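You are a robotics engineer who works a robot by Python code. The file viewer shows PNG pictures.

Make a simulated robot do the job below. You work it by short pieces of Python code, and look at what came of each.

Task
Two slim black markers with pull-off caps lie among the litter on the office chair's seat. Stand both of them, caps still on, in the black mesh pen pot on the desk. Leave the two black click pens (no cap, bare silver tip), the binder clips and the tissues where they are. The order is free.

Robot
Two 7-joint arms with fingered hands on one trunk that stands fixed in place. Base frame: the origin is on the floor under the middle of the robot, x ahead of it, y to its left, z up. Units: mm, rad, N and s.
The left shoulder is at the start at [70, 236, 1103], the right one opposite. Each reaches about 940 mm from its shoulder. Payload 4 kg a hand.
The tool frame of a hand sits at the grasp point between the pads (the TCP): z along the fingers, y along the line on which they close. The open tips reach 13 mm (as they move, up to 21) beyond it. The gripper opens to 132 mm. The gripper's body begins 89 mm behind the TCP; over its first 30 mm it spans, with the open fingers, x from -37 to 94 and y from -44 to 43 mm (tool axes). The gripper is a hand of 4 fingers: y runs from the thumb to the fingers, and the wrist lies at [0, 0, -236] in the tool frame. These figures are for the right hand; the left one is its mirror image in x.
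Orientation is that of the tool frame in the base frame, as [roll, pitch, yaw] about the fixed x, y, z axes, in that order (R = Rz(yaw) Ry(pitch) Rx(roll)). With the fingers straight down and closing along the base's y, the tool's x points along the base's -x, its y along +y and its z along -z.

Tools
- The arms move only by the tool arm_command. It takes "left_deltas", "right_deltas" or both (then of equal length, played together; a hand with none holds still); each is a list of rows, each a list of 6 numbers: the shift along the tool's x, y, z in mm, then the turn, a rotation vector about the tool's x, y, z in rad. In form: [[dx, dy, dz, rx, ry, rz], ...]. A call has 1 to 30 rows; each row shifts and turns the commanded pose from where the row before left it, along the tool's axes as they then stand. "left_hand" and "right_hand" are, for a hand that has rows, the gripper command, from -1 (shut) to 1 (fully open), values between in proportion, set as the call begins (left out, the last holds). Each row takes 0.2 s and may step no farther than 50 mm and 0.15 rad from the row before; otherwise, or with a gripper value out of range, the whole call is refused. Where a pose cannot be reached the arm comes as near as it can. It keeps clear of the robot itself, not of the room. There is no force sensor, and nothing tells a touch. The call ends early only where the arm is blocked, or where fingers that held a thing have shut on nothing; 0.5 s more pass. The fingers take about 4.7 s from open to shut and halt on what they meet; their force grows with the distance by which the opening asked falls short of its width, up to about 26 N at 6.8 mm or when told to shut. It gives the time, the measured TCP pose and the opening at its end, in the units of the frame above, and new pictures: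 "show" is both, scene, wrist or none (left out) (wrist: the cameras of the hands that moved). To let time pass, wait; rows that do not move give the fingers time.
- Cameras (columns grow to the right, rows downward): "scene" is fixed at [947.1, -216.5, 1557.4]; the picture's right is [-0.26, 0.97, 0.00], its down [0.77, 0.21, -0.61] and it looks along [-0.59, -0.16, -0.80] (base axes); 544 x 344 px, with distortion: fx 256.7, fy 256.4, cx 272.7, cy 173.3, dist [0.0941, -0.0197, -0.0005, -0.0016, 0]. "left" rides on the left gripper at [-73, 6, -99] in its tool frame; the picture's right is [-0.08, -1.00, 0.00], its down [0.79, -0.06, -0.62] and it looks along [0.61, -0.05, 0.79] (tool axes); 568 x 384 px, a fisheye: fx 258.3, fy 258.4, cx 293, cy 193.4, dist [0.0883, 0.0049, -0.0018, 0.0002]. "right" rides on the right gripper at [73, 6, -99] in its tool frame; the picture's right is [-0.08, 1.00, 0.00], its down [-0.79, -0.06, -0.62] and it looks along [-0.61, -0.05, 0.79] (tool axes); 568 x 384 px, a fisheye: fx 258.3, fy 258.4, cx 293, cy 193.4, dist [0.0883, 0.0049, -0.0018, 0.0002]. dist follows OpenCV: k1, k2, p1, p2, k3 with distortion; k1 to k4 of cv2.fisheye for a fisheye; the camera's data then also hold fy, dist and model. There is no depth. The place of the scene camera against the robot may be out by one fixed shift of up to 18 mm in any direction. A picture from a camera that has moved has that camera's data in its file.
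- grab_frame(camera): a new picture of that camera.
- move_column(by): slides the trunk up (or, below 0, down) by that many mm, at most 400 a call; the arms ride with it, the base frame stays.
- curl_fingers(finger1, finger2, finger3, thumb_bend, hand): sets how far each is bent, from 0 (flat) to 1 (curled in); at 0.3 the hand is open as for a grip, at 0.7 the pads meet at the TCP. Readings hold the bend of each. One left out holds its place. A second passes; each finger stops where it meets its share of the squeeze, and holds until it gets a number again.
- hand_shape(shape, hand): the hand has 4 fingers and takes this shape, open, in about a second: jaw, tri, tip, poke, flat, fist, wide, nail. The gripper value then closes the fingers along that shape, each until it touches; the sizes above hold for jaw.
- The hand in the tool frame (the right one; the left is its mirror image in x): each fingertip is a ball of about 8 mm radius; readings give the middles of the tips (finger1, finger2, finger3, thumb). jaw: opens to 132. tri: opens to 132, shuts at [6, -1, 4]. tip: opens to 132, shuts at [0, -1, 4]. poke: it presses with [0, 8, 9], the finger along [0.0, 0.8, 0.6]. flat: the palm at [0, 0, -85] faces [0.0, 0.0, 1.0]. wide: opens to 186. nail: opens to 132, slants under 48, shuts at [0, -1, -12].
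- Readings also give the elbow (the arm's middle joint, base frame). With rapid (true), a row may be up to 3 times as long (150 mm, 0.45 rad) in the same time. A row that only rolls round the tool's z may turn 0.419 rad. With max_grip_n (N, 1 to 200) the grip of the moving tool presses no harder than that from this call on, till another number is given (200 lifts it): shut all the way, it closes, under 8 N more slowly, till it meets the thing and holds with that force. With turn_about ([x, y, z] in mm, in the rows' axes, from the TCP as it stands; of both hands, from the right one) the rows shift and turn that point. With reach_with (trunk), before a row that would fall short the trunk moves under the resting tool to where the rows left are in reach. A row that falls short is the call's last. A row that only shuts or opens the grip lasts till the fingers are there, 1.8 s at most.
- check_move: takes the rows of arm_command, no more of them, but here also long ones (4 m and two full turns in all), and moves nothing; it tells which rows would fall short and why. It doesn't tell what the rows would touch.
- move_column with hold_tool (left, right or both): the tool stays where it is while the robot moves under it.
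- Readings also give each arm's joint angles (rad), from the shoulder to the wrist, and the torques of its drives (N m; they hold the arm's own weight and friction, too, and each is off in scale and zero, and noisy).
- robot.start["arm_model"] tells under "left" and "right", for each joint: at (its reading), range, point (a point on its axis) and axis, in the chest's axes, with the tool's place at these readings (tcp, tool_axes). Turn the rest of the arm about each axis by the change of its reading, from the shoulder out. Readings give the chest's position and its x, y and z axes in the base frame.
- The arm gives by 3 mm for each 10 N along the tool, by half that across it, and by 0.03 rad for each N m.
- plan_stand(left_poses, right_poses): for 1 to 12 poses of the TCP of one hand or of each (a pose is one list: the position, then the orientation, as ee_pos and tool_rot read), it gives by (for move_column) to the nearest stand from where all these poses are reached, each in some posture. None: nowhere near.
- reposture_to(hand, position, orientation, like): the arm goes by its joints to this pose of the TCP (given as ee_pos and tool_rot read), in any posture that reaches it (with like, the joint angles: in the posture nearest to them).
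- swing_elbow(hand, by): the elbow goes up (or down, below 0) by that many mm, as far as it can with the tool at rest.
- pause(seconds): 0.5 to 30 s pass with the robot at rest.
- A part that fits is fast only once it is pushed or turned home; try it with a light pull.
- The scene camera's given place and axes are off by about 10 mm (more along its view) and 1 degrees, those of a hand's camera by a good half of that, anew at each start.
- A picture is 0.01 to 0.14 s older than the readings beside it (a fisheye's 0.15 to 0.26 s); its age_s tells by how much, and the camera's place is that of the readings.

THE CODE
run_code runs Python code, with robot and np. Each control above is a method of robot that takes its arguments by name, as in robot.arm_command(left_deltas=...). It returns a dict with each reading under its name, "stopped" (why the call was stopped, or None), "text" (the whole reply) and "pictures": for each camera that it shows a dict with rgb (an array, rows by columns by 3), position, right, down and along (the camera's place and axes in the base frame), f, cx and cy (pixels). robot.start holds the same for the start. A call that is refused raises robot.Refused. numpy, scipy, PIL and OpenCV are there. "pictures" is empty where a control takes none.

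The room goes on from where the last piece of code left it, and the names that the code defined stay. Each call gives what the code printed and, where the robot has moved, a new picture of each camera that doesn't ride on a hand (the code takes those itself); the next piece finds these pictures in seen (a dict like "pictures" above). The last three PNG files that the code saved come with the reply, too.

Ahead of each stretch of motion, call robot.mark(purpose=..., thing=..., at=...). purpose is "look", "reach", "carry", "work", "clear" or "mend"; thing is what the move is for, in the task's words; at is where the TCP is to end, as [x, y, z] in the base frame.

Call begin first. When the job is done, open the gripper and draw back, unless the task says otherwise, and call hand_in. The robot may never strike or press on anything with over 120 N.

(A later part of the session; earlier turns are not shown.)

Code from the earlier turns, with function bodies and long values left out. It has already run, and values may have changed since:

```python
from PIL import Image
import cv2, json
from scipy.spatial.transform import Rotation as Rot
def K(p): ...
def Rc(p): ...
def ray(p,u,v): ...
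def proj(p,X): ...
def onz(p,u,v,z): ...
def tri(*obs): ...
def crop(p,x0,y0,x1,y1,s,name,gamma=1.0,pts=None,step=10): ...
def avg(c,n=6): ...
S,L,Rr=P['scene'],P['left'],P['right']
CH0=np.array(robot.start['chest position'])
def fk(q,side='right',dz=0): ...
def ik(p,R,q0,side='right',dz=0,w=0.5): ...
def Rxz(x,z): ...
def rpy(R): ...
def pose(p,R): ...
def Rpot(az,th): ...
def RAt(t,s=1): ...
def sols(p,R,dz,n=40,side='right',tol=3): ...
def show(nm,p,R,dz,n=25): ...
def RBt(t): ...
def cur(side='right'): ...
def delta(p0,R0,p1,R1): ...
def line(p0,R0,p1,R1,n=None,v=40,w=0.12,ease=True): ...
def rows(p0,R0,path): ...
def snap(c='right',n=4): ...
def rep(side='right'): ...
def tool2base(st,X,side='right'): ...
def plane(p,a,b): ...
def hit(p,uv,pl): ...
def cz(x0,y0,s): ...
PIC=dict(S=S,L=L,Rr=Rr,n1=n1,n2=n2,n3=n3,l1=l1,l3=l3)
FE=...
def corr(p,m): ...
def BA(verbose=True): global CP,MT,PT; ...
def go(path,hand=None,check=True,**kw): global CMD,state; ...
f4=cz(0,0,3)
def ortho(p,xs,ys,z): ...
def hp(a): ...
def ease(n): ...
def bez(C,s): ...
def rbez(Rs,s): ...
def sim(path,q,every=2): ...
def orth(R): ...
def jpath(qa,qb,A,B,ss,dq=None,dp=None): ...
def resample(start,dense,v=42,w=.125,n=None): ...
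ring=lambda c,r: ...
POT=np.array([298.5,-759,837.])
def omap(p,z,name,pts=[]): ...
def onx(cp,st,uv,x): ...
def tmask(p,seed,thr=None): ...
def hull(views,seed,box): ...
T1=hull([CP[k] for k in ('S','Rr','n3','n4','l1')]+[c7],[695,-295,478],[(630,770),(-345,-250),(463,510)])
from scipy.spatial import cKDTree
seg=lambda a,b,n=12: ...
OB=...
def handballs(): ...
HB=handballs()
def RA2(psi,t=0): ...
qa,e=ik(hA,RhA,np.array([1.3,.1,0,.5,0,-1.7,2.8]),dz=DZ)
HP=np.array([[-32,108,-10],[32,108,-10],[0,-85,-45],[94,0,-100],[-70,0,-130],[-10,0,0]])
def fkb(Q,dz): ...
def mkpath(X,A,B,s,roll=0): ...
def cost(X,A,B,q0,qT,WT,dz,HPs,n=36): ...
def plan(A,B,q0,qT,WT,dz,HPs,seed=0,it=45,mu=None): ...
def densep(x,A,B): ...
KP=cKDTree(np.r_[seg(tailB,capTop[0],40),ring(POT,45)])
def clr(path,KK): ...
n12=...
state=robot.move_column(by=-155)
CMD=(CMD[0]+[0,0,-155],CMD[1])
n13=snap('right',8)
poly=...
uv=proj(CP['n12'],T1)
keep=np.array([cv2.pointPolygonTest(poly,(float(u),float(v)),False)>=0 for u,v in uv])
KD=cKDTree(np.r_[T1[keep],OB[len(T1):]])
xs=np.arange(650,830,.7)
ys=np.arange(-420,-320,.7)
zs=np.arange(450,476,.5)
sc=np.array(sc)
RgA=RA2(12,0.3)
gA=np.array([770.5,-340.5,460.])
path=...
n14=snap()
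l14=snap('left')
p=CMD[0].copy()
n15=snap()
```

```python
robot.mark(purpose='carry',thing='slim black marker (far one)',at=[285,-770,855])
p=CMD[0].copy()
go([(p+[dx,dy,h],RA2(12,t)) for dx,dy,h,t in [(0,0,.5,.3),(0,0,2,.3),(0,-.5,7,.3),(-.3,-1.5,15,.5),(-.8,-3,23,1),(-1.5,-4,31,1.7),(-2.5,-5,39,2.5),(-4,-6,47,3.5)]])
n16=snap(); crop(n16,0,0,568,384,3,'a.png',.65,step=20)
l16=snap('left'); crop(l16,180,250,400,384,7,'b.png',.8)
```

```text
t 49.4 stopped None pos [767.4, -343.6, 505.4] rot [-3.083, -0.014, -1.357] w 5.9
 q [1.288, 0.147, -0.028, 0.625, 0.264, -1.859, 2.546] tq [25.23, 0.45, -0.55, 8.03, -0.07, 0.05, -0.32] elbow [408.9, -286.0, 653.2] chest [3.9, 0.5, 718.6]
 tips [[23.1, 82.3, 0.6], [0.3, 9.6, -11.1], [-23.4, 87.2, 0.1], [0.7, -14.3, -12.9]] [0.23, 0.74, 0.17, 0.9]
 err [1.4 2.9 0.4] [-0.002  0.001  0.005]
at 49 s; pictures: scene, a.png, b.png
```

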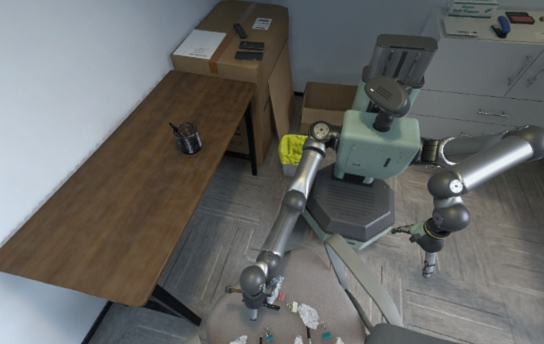

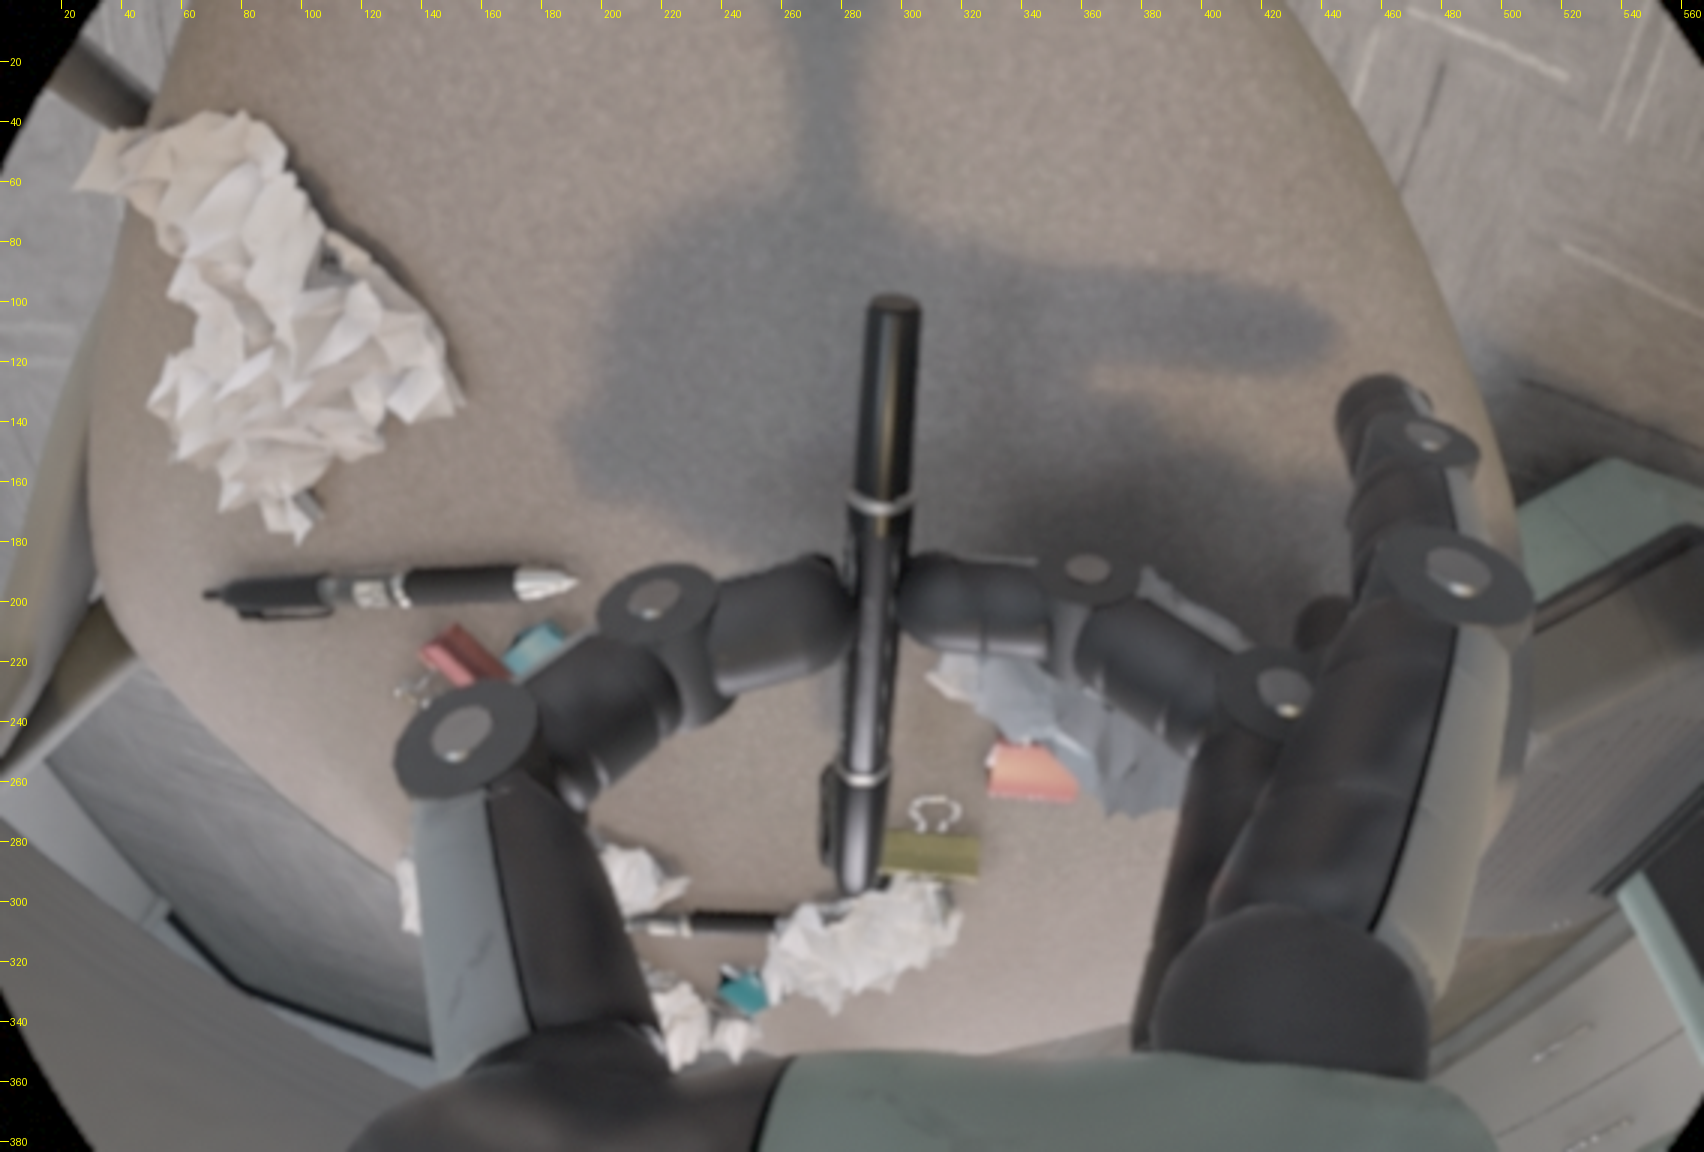

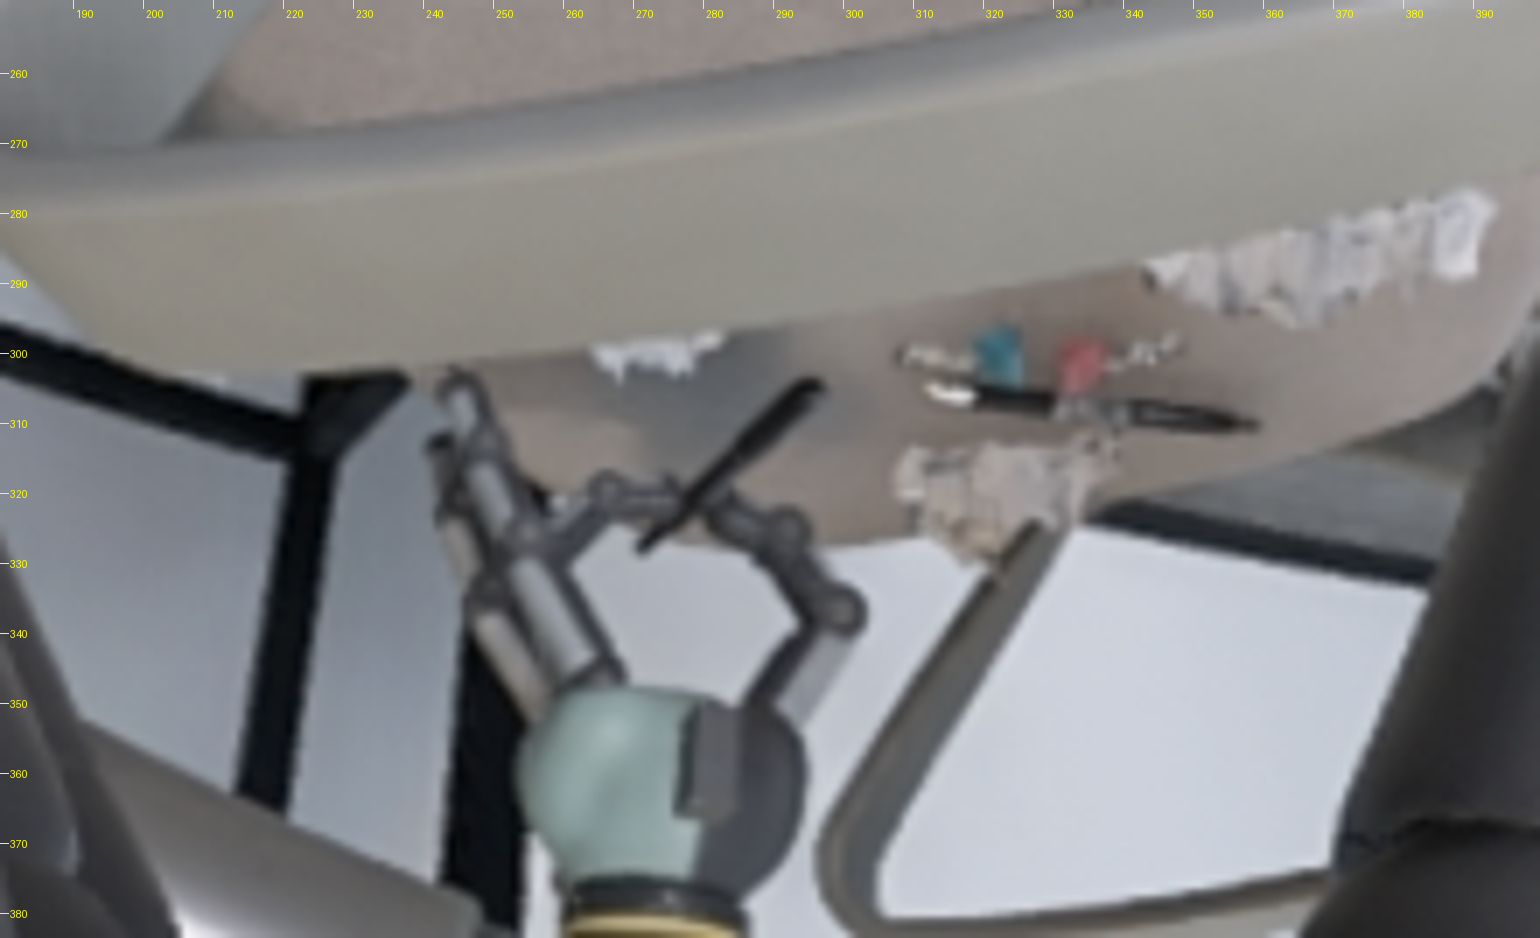

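```python
c16=corr(n16,MT['right']);cl16=corr(l16,MT['left']);g16=cz(180,250,7)
p,R=cur()
e1=tri((c16,*f4(894,303)),(cl16,*g16(638,552)));e2=tri((c16,*f4(856,888)),(cl16,*g16(818,380)))
mt,mc=R.T@(e1[0]-p),R.T@(e2[0]-p); print(mt.round(1),mc.round(1),e1[1],e2[1],np.linalg.norm(mt-mc))
DZ=state['chest position'][2]-CH0[2]; qc=np.array(state['right_joint angles'])
RP2=Rpot(-85,18)@Rot.from_rotvec([0,0,-.06]).as_matrix()
fin2=np.array([280,-767,858.])-RP2@np.array([0,-2,-9.]); print(fin2,fin2+RP2@mc,fin2+RP2@mt)
above2=fin2+[8,-6,100]
HP2=np.r_[HP,[mt,mc]]
res=[]
for seed in range(4):
    b2=plan(CMD,(above2,RP2),qc,np.array([2.1,-.05,.95,1.75,.9,.15,-.6]),np.array([3,10,3,0,3,3,0.]),DZ,HP2,seed=seed); print(b2[0],b2[1].round(2),b2[2].round(2)); res.append(b2)
b2=min(res,key=lambda r:r[0]); dense2=densep(b2[1],CMD,(above2,RP2))
path=resample(CMD,dense2,v=40,w=.125); rr=np.array(rows(*CMD,path)); print(len(path),np.linalg.norm(rr[:,:3],axis=1).sum(),np.linalg.norm(rr[:,3:],axis=1).sum(),np.linalg.norm(rr[:,3:],axis=1).max())
HP_=HP;HP=HP2; sim(path+line(above2,RP2,fin2,RP2,n=3),qc,2); HP=HP_
print(clr(path+line(above2,RP2,fin2,RP2,n=3),KP))
```

```text
[51.   4.6 -7.6] [-90.6 -15.2  -3.4] [0.5, 0.5] [0.9, 0.9] 143.07344267892626
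[ 278.76043614 -775.73785372  855.33290537] [ 285.72575131 -743.55020985  769.4676623 ] [ 278.00664749 -784.45639436  906.35122416]
143.12637187439014 [ 0.85 -0.53  0.52  2.56  2.41  0.17  0.34 -0.54 -0.32 -1.27 -1.48  2.78] [ 1.47  0.88  0.46  1.66 -1.38 -2.22  2.6 ]
143.0684099260216 [ 0.77 -0.6   0.4   2.53  2.47  0.19  0.35 -0.51 -0.31 -1.33 -1.47  2.77] [ 1.47  0.88  0.46  1.66 -1.39 -2.22  2.6 ]
39.69195150257964 [ 0.95  0.37  0.75  0.64  1.01  0.98 -0.02 -1.58  1.69 -1.52 -1.73 -0.03] [ 1.87  0.25  0.57  1.66  1.36 -0.24 -0.55]
75.38591301393478 [ 1.68  1.47  2.03  1.8   1.17  1.75  0.86 -1.4   1.63 -1.6  -2.87  1.23] [ 1.88  0.24  0.58  1.67  1.34 -0.23 -0.56]
34 910.6559382785194 3.835740229359906 0.12313220854327715
0 [ 766. -347.  509.] [ 0.08 -0.   -1.  ] [ 1.27  0.15 -0.03  0.67  0.26 -1.86  2.53] 0.0 elb [ 408. -287.  646.] wr [ 747. -346.  744.] desk 182 pot 470
2 [ 768. -353.  532.] [ 0.2  -0.02 -0.98] [ 1.17  0.16 -0.    0.91  0.23 -1.89  2.44] 0.0 elb [ 399. -292.  614.] wr [ 720. -347.  763.] desk 181 pot 465
4 [ 769. -361.  566.] [ 0.39 -0.04 -0.92] [ 1.07  0.16  0.05  1.18  0.18 -1.86  2.31] 0.0 elb [ 386. -293.  581.] wr [ 677. -351.  784.] desk 179 pot 462
6 [ 767. -369.  603.] [ 0.57 -0.04 -0.82] [ 0.99  0.14  0.14  1.4   0.13 -1.79  2.18] 0.0 elb [ 375. -288.  556.] wr [ 632. -359.  797.] desk 160 pot 461
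8 [ 761. -379.  644.] [ 0.74 -0.05 -0.68] [ 0.93  0.08  0.25  1.59  0.07 -1.69  2.04] 0.0 elb [ 366. -272.  536.] wr [ 587. -367.  803.] desk 144 pot 459
10 [ 751. -390.  687.] [ 0.87 -0.06 -0.49] [ 0.89 -0.01  0.37  1.75  0.01 -1.57  1.91] 0.0 elb [ 359. -245.  523.] wr [ 545. -376.  802.] desk 128 pot 452
12 [ 735. -403.  733.] [ 0.96 -0.09 -0.27] [ 0.88 -0.13  0.51  1.88 -0.09 -1.41  1.78] 0.0 elb [ 356. -207.  520.] wr [ 508. -381.  796.] desk 113 pot 429
14 [ 710. -419.  780.] [ 0.99 -0.16 -0.04] [ 0.89 -0.23  0.62  1.99 -0.2  -1.23  1.73] 0.0 elb [ 353. -174.  523.] wr [ 478. -380.  789.] desk 96 pot 391
16 [ 676. -441.  828.] [ 0.94 -0.28  0.17] [ 0.85 -0.25  0.6   2.08 -0.15 -1.03  1.69] 0.0 elb [ 344. -169.  513.] wr [ 454. -374.  787.] desk 93 pot 356
18 [ 632. -470.  872.] [ 0.84 -0.44  0.32] [ 0.84 -0.25  0.52  2.14  0.1  -0.86  1.51] 0.0 elb [ 342. -165.  512.] wr [ 434. -365.  796.] desk 91 pot 302
20 [ 577. -507.  910.] [ 0.68 -0.62  0.38] [ 0.91 -0.27  0.46  2.18  0.39 -0.71  1.21] 0.0 elb [ 356. -157.  534.] wr [ 415. -361.  819.] desk 92 pot 231
22 [ 518. -552.  937.] [ 0.53 -0.77  0.35] [ 1.06 -0.26  0.45  2.19  0.65 -0.6   0.88] 0.0 elb [ 380. -160.  577.] wr [ 393. -370.  854.] desk 106 pot 164
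24 [ 459. -602.  953.] [ 0.39 -0.89  0.25] [ 1.24 -0.2   0.47  2.17  0.88 -0.53  0.51] 0.0 elb [ 405. -180.  636.] wr [ 366. -393.  894.] desk 124 pot 114
26 [ 405. -653.  960.] [ 0.29 -0.95  0.11] [ 1.44 -0.11  0.5   2.1   1.06 -0.46  0.16] 0.0 elb [ 418. -215.  700.] wr [ 338. -428.  934.] desk 141 pot 62
28 [ 358. -701.  962.] [ 0.2  -0.98 -0.04] [ 1.61  0.01  0.54  1.99  1.2  -0.4  -0.15] 0.0 elb [ 417. -257.  759.] wr [ 310. -470.  971.] desk 138 pot 63
30 [ 317. -746.  959.] [ 0.14 -0.97 -0.19] [ 1.76  0.14  0.56  1.83  1.3  -0.32 -0.39] 0.0 elb [ 401. -302.  809.] wr [ 285. -516. 1004.] desk 131 pot 35
32 [ 291. -776.  956.] [ 0.09 -0.95 -0.29] [ 1.86  0.23  0.57  1.69  1.35 -0.26 -0.53] 0.0 elb [ 384. -334.  838.] wr [ 270. -551. 1025.] desk 128 pot 30
34 [ 284. -780.  922.] [ 0.08 -0.95 -0.31] [ 1.79  0.24  0.61  1.77  1.35 -0.29 -0.58] 0.0 elb [ 390. -337.  818.] wr [ 264. -556.  995.] desk 94 pot 0
36 [ 279. -776.  855.] [ 0.08 -0.95 -0.31] [ 1.64  0.22  0.7   1.95  1.33 -0.38 -0.6 ] 0.0 elb [ 403. -331.  765.] wr [ 259. -552.  928.] desk 27 pot 0
[553, 549, 543, 532, 519, 505, 491, 476, 462, 448, 433, 419, 401, 383, 365, 348, 332, 317, 296, 262, 226, 191, 159, 131, 106, 77, 60, 57, 62, 72, 81, 92, 84, 81, 53, 34, 10]
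at 49 s; pictures: none, as the robot has not moved
```

```python
path=resample(CMD,dense2,v=41,w=.125,n=30); rr=np.array(rows(*CMD,path)); mx=np.linalg.norm(rr[:,:3],axis=1).max(),np.linalg.norm(rr[:,3:],axis=1).max(); print(mx)
ok=True
for d in (-.25,0,.25):
    qq,_=ik(*CMD,qc+np.array([0,0,-.2,0,1,0,-1])*d,dz=DZ); qf=cost(b2[1][None],CMD,(above2,RP2),qq,qa,np.ones(7),DZ,HP2)[1][0]; print(qq.round(2),qf.round(2),fk(qf,dz=DZ)[2][3].round()); ok&=fk(qf,dz=DZ)[2][3][1]>-420
if ok and mx[0]<50 and mx[1]<.15:
    go(path); n17=snap(); c17=corr(n17,MT['right'])
    crop(n17,150,60,450,384,5,'a.png',.7,pts=np.r_[proj(c17,ring(POT,43.5)),proj(c17,tool2base(state,[mt,mc]))])
    s17=snap('scene'); crop(s17,140,70,260,170,11,'b.png',.7)
```

```text
(np.float64(46.1660797892677), np.float64(0.1407601336491337))
[ 1.27  0.15  0.05  0.64  0.   -1.86  2.77] [ 1.78  0.43  0.37  1.62  1.57 -0.42 -0.48] [ 370. -390.  812.]
[ 1.29  0.14 -0.03  0.61  0.26 -1.85  2.55] [ 1.88  0.25  0.57  1.67  1.36 -0.24 -0.55] [ 380. -338.  844.]
[ 1.33  0.13 -0.08  0.53  0.49 -1.83  2.35] [ 2.01  0.08  0.78  1.71  1.12 -0.09 -0.65] [ 373. -288.  885.]
t 55.8 stopped None pos [288.2, -781.1, 953.4] rot [2.951, -1.253, -1.279] w 5.9
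 q [1.939, 0.166, 0.67, 1.693, 1.243, -0.169, -0.607] tq [12.33, -3.34, -8.19, -3.41, -1.74, -0.53, -0.35] elbow [379.4, -313.3, 861.5] chest [2.3, -1.0, 718.2]
 tips [[23.1, 82.3, 0.6], [0.3, 9.6, -11.1], [-23.4, 87.2, 0.1], [0.7, -14.3, -12.9]] [0.23, 0.74, 0.18, 0.9]
 err [ 1.4  0.6 -1.9] [-0.002  0.002  0.005]
at 56 s; pictures: scene, a.png, b.png
```

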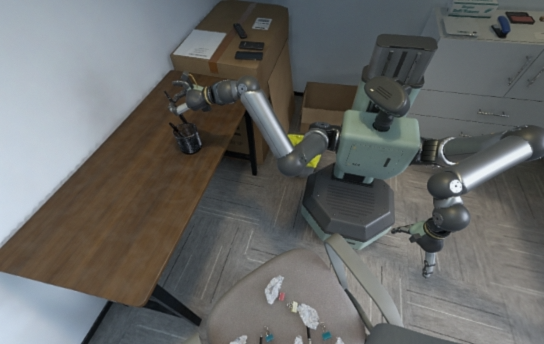

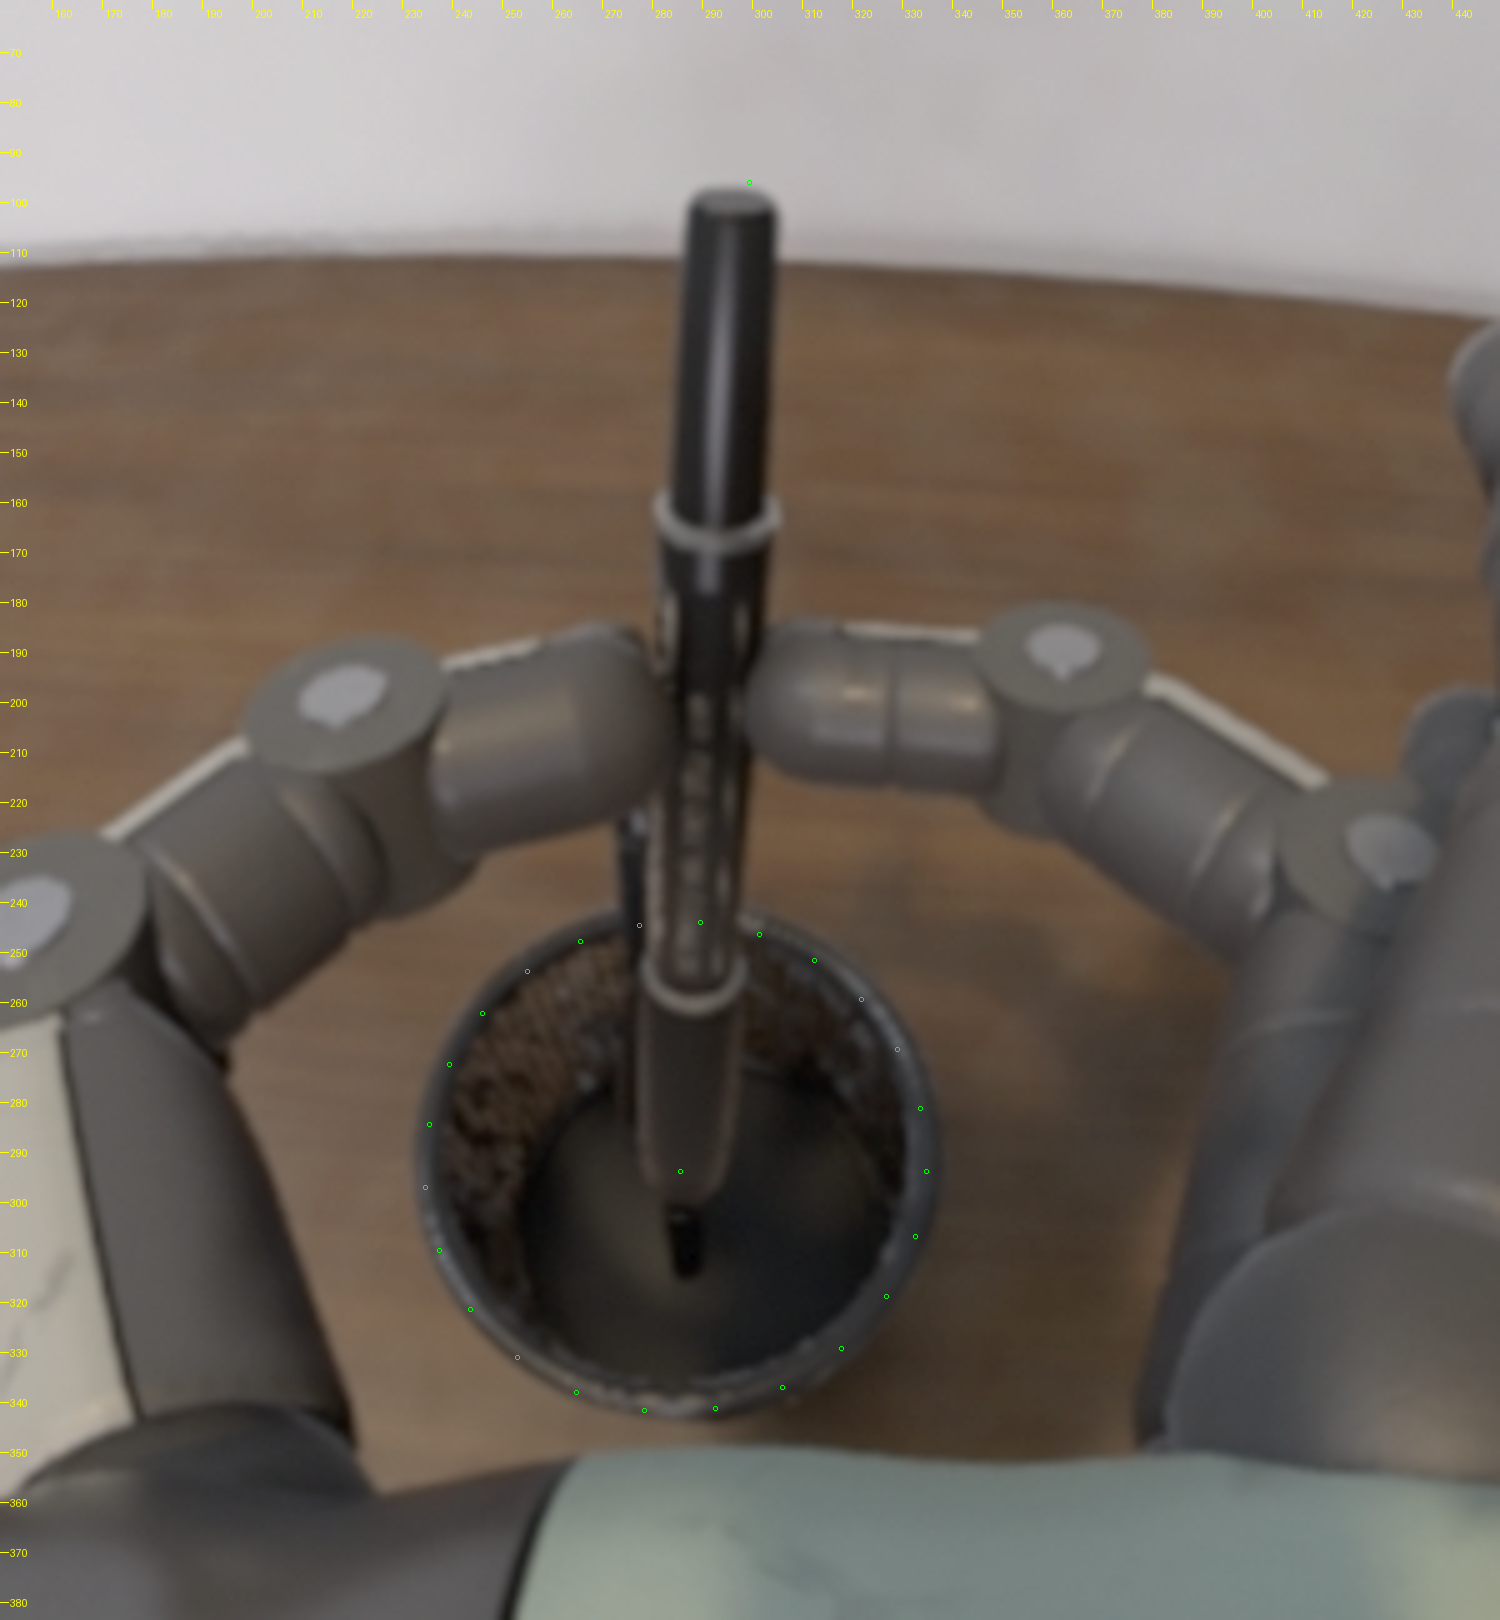

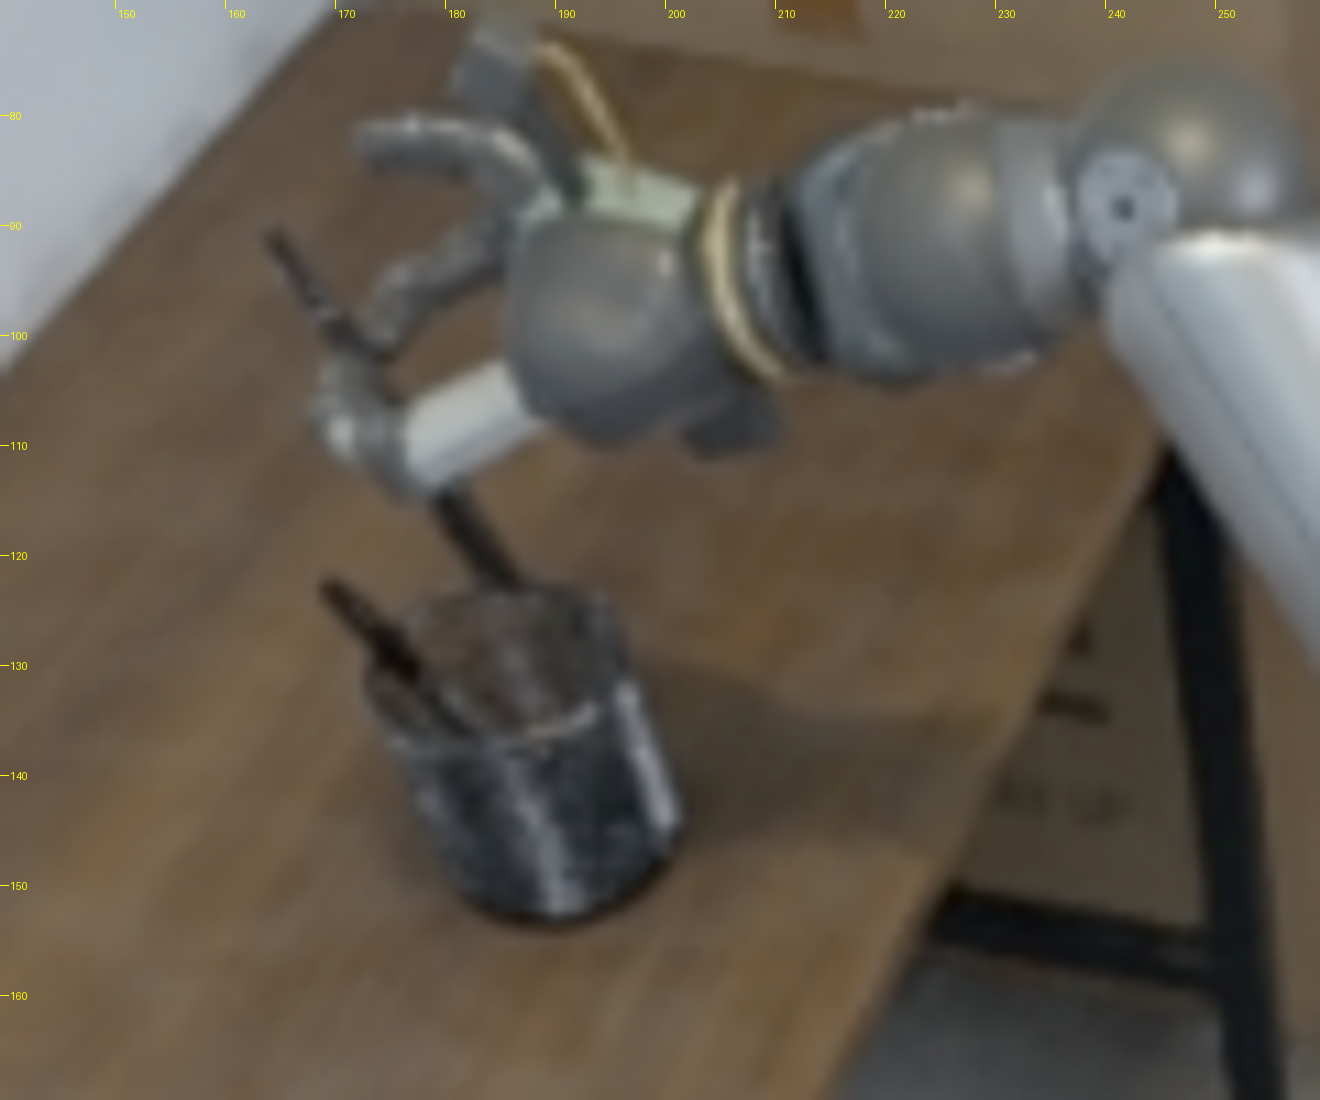

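```python
e2=tri((c17,*cz(150,60,5)(688,1192)),(corr(s17,MT['scene']),*cz(140,70,11)(512,585))); p,R=cur(); mc=R.T@(e2[0]-p); low=fin2+RP2@mc; print(e2,mc,low)
if np.linalg.norm(low[:2]-POT[:2])<30:
    go(line(*CMD,fin2+[0,0,1],RP2,n=7)); n18=snap(); crop(n18,100,90,500,384,4,'a.png',.6)
```

```text
(array([ 292.9, -745.1,  868.5]), [0.8, 0.8]) [-90.99981028 -13.65298671  -7.66358159] [ 283.79731009 -739.54978087  770.53223742]
t 57.5 stopped None pos [278.9, -775.9, 856.0] rot [2.954, -1.253, -1.285] w 5.7
 q [1.728, 0.133, 0.785, 1.97, 1.204, -0.326, -0.654] tq [14.05, -2.02, -9.28, -3.0, -1.7, -0.62, -0.32] elbow [403.8, -302.7, 791.7] chest [2.4, -1.0, 718.2]
 tips [[23.1, 82.3, 0.6], [0.3, 9.6, -11.1], [-23.4, 87.2, 0.1], [0.7, -14.3, -12.9]] [0.23, 0.74, 0.18, 0.9]
 err [ 0.1 -0.2 -0.3] [-0.002  0.001  0.002]
at 58 s; pictures: scene, a.png
```

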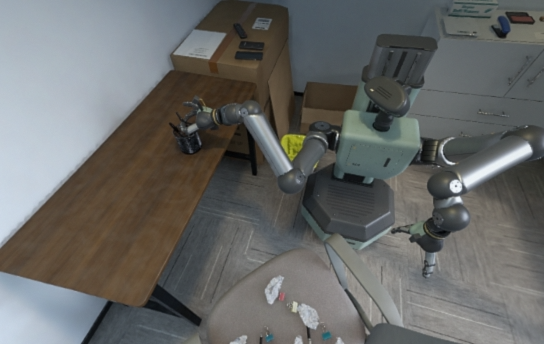

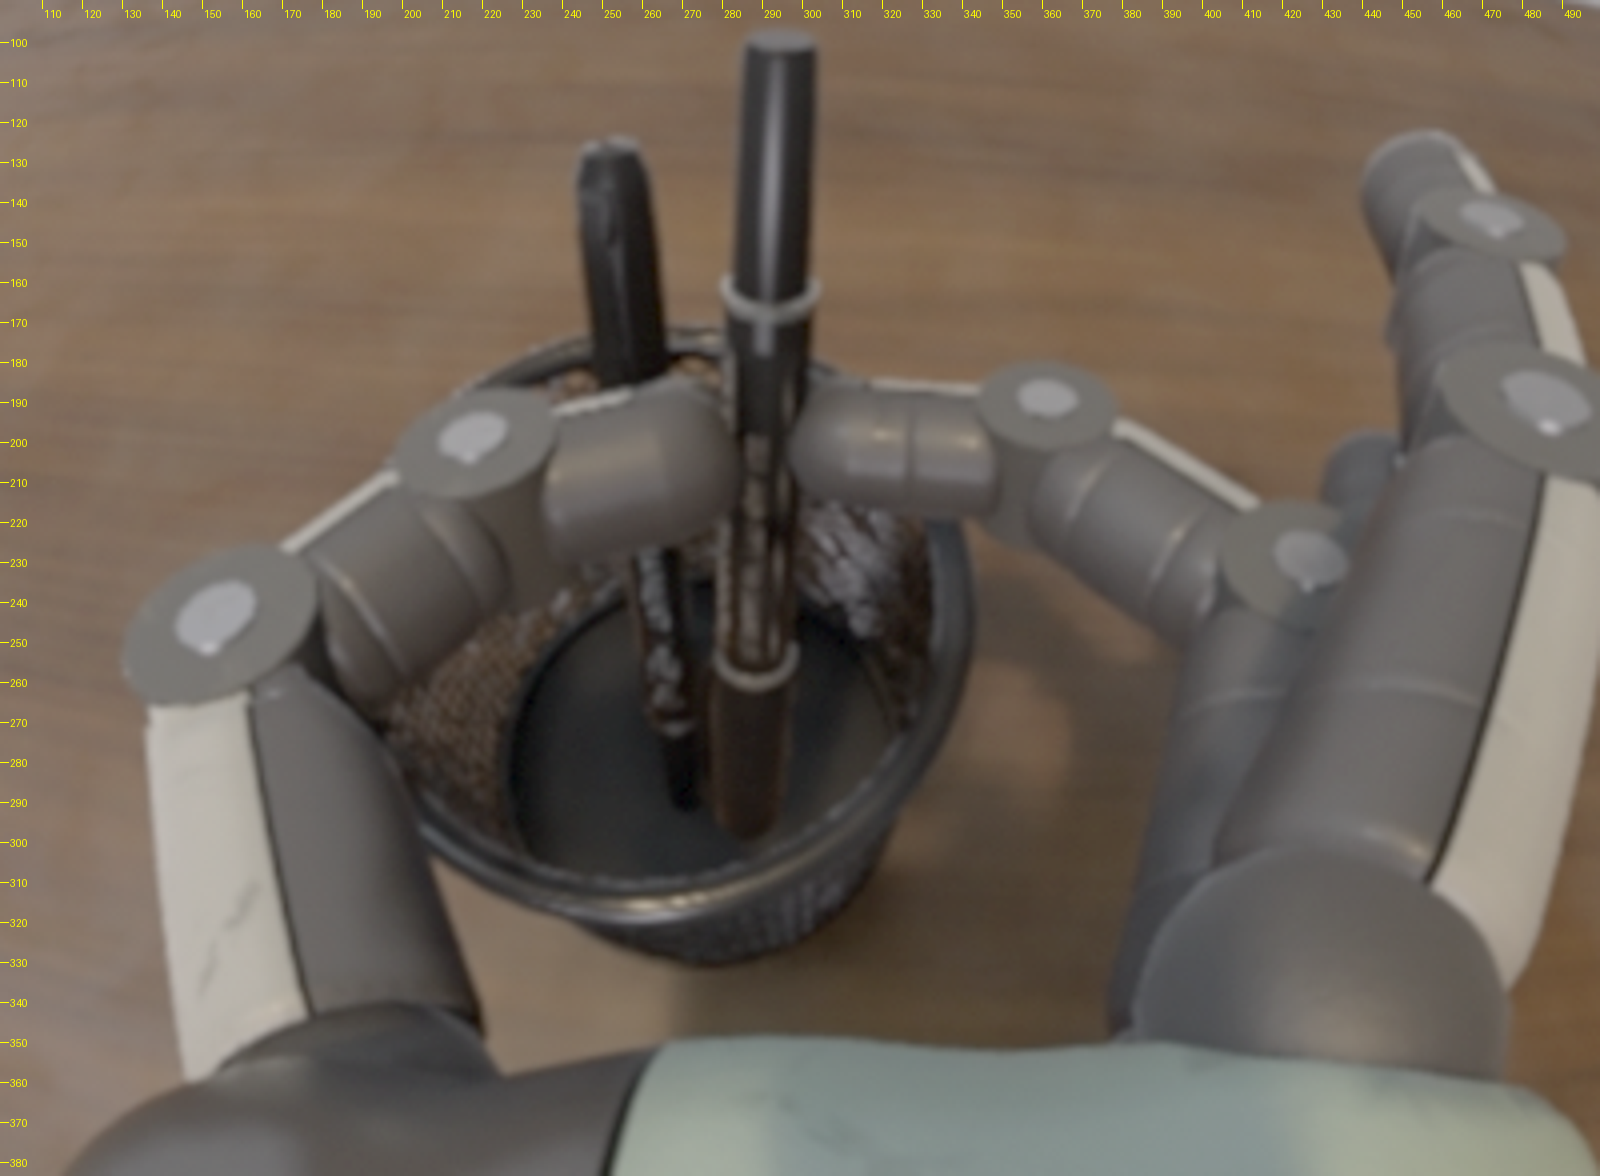

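```python
endp=CMD[0]+[25,75,120]
robot.mark(purpose='clear',thing='slim black marker (far one)',at=[float(v) for v in endp])
go([CMD],hand=-0.6,check=False); n19=snap(); crop(n19,100,90,500,384,4,'a.png',.6)
```

```text
t 59.4 stopped None pos [278.6, -776.0, 855.8] rot [2.954, -1.253, -1.285] w 26.3
 q [1.728, 0.134, 0.785, 1.969, 1.204, -0.326, -0.654] tq [13.72, -2.23, -9.05, -2.86, -1.64, -0.71, -0.34] elbow [406.4, -303.9, 792.3] chest [2.4, -1.0, 718.2]
 tips [[22.8, 102.0, -12.3], [1.0, 20.9, -11.1], [-23.1, 99.8, -9.2], [-0.5, -22.8, -13.0]] [0.01, 0.67, 0.03, 0.5]
 err [-0.2 -0.3 -0.5] [-0.002  0.001  0.002]
at 59 s; pictures: scene, a.png
```

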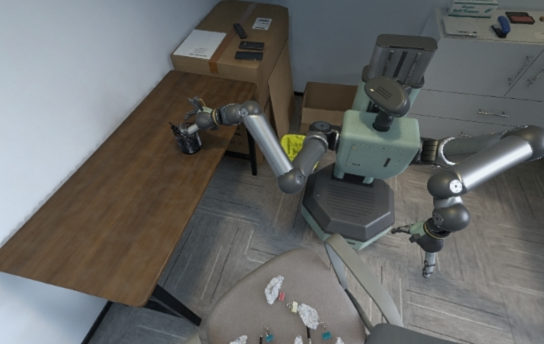

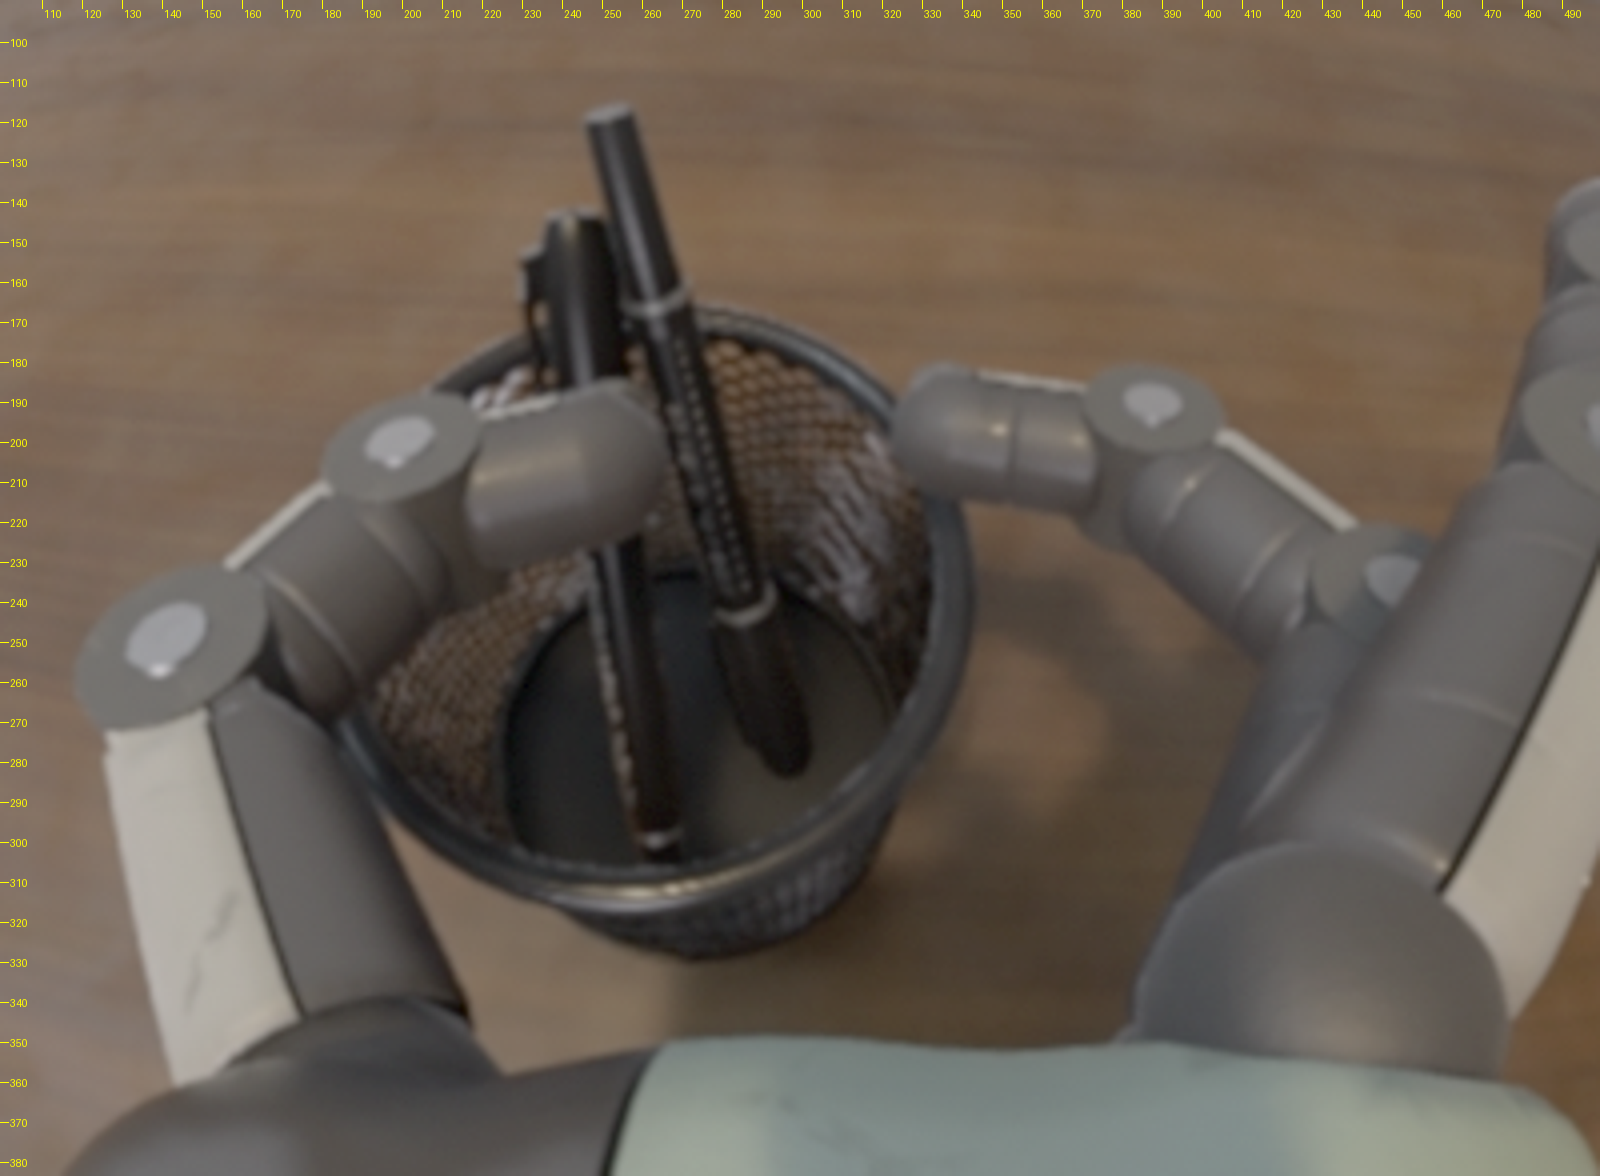

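```python
p=CMD[0].copy()
path=[(bez([p,p+[0,20,70],endp],s),RP2) for s in np.sin(np.linspace(0,np.pi/2,13)[1:])**1.3]
go(path,hand=1); n20=snap(); crop(n20,150,90,400,330,6,'a.png',.6)
s20=snap('scene',6); crop(s20,150,100,220,165,16,'b.png',.7)
A_=np.vstack([S['rgb'][240:344,200:380],s20['rgb'][240:344,200:380]]); Image.fromarray(A_).resize((180*6,208*6),Image.BICUBIC).save('c.png')
```

```text
t 62.2 stopped None pos [305.2, -701.1, 975.9] rot [2.954, -1.253, -1.283] w 132.2
 q [1.976, -0.075, 0.656, 1.81, 1.222, 0.031, -0.672] tq [12.78, -3.34, -7.72, -4.03, -1.58, -0.67, -0.38] elbow [382.6, -227.9, 877.8] chest [2.4, -0.7, 718.1]
 tips [[22.8, 102.0, -12.3], [0.4, 74.2, 5.0], [-23.0, 100.3, -9.3], [0.1, -76.0, 3.6]] [0.01, 0.3, 0.02, 0.3]
 err [ 1.4 -0.4 -0.4] [-0.002  0.001  0.004]
at 62 s; pictures: scene, a.png, b.png, c.png
```

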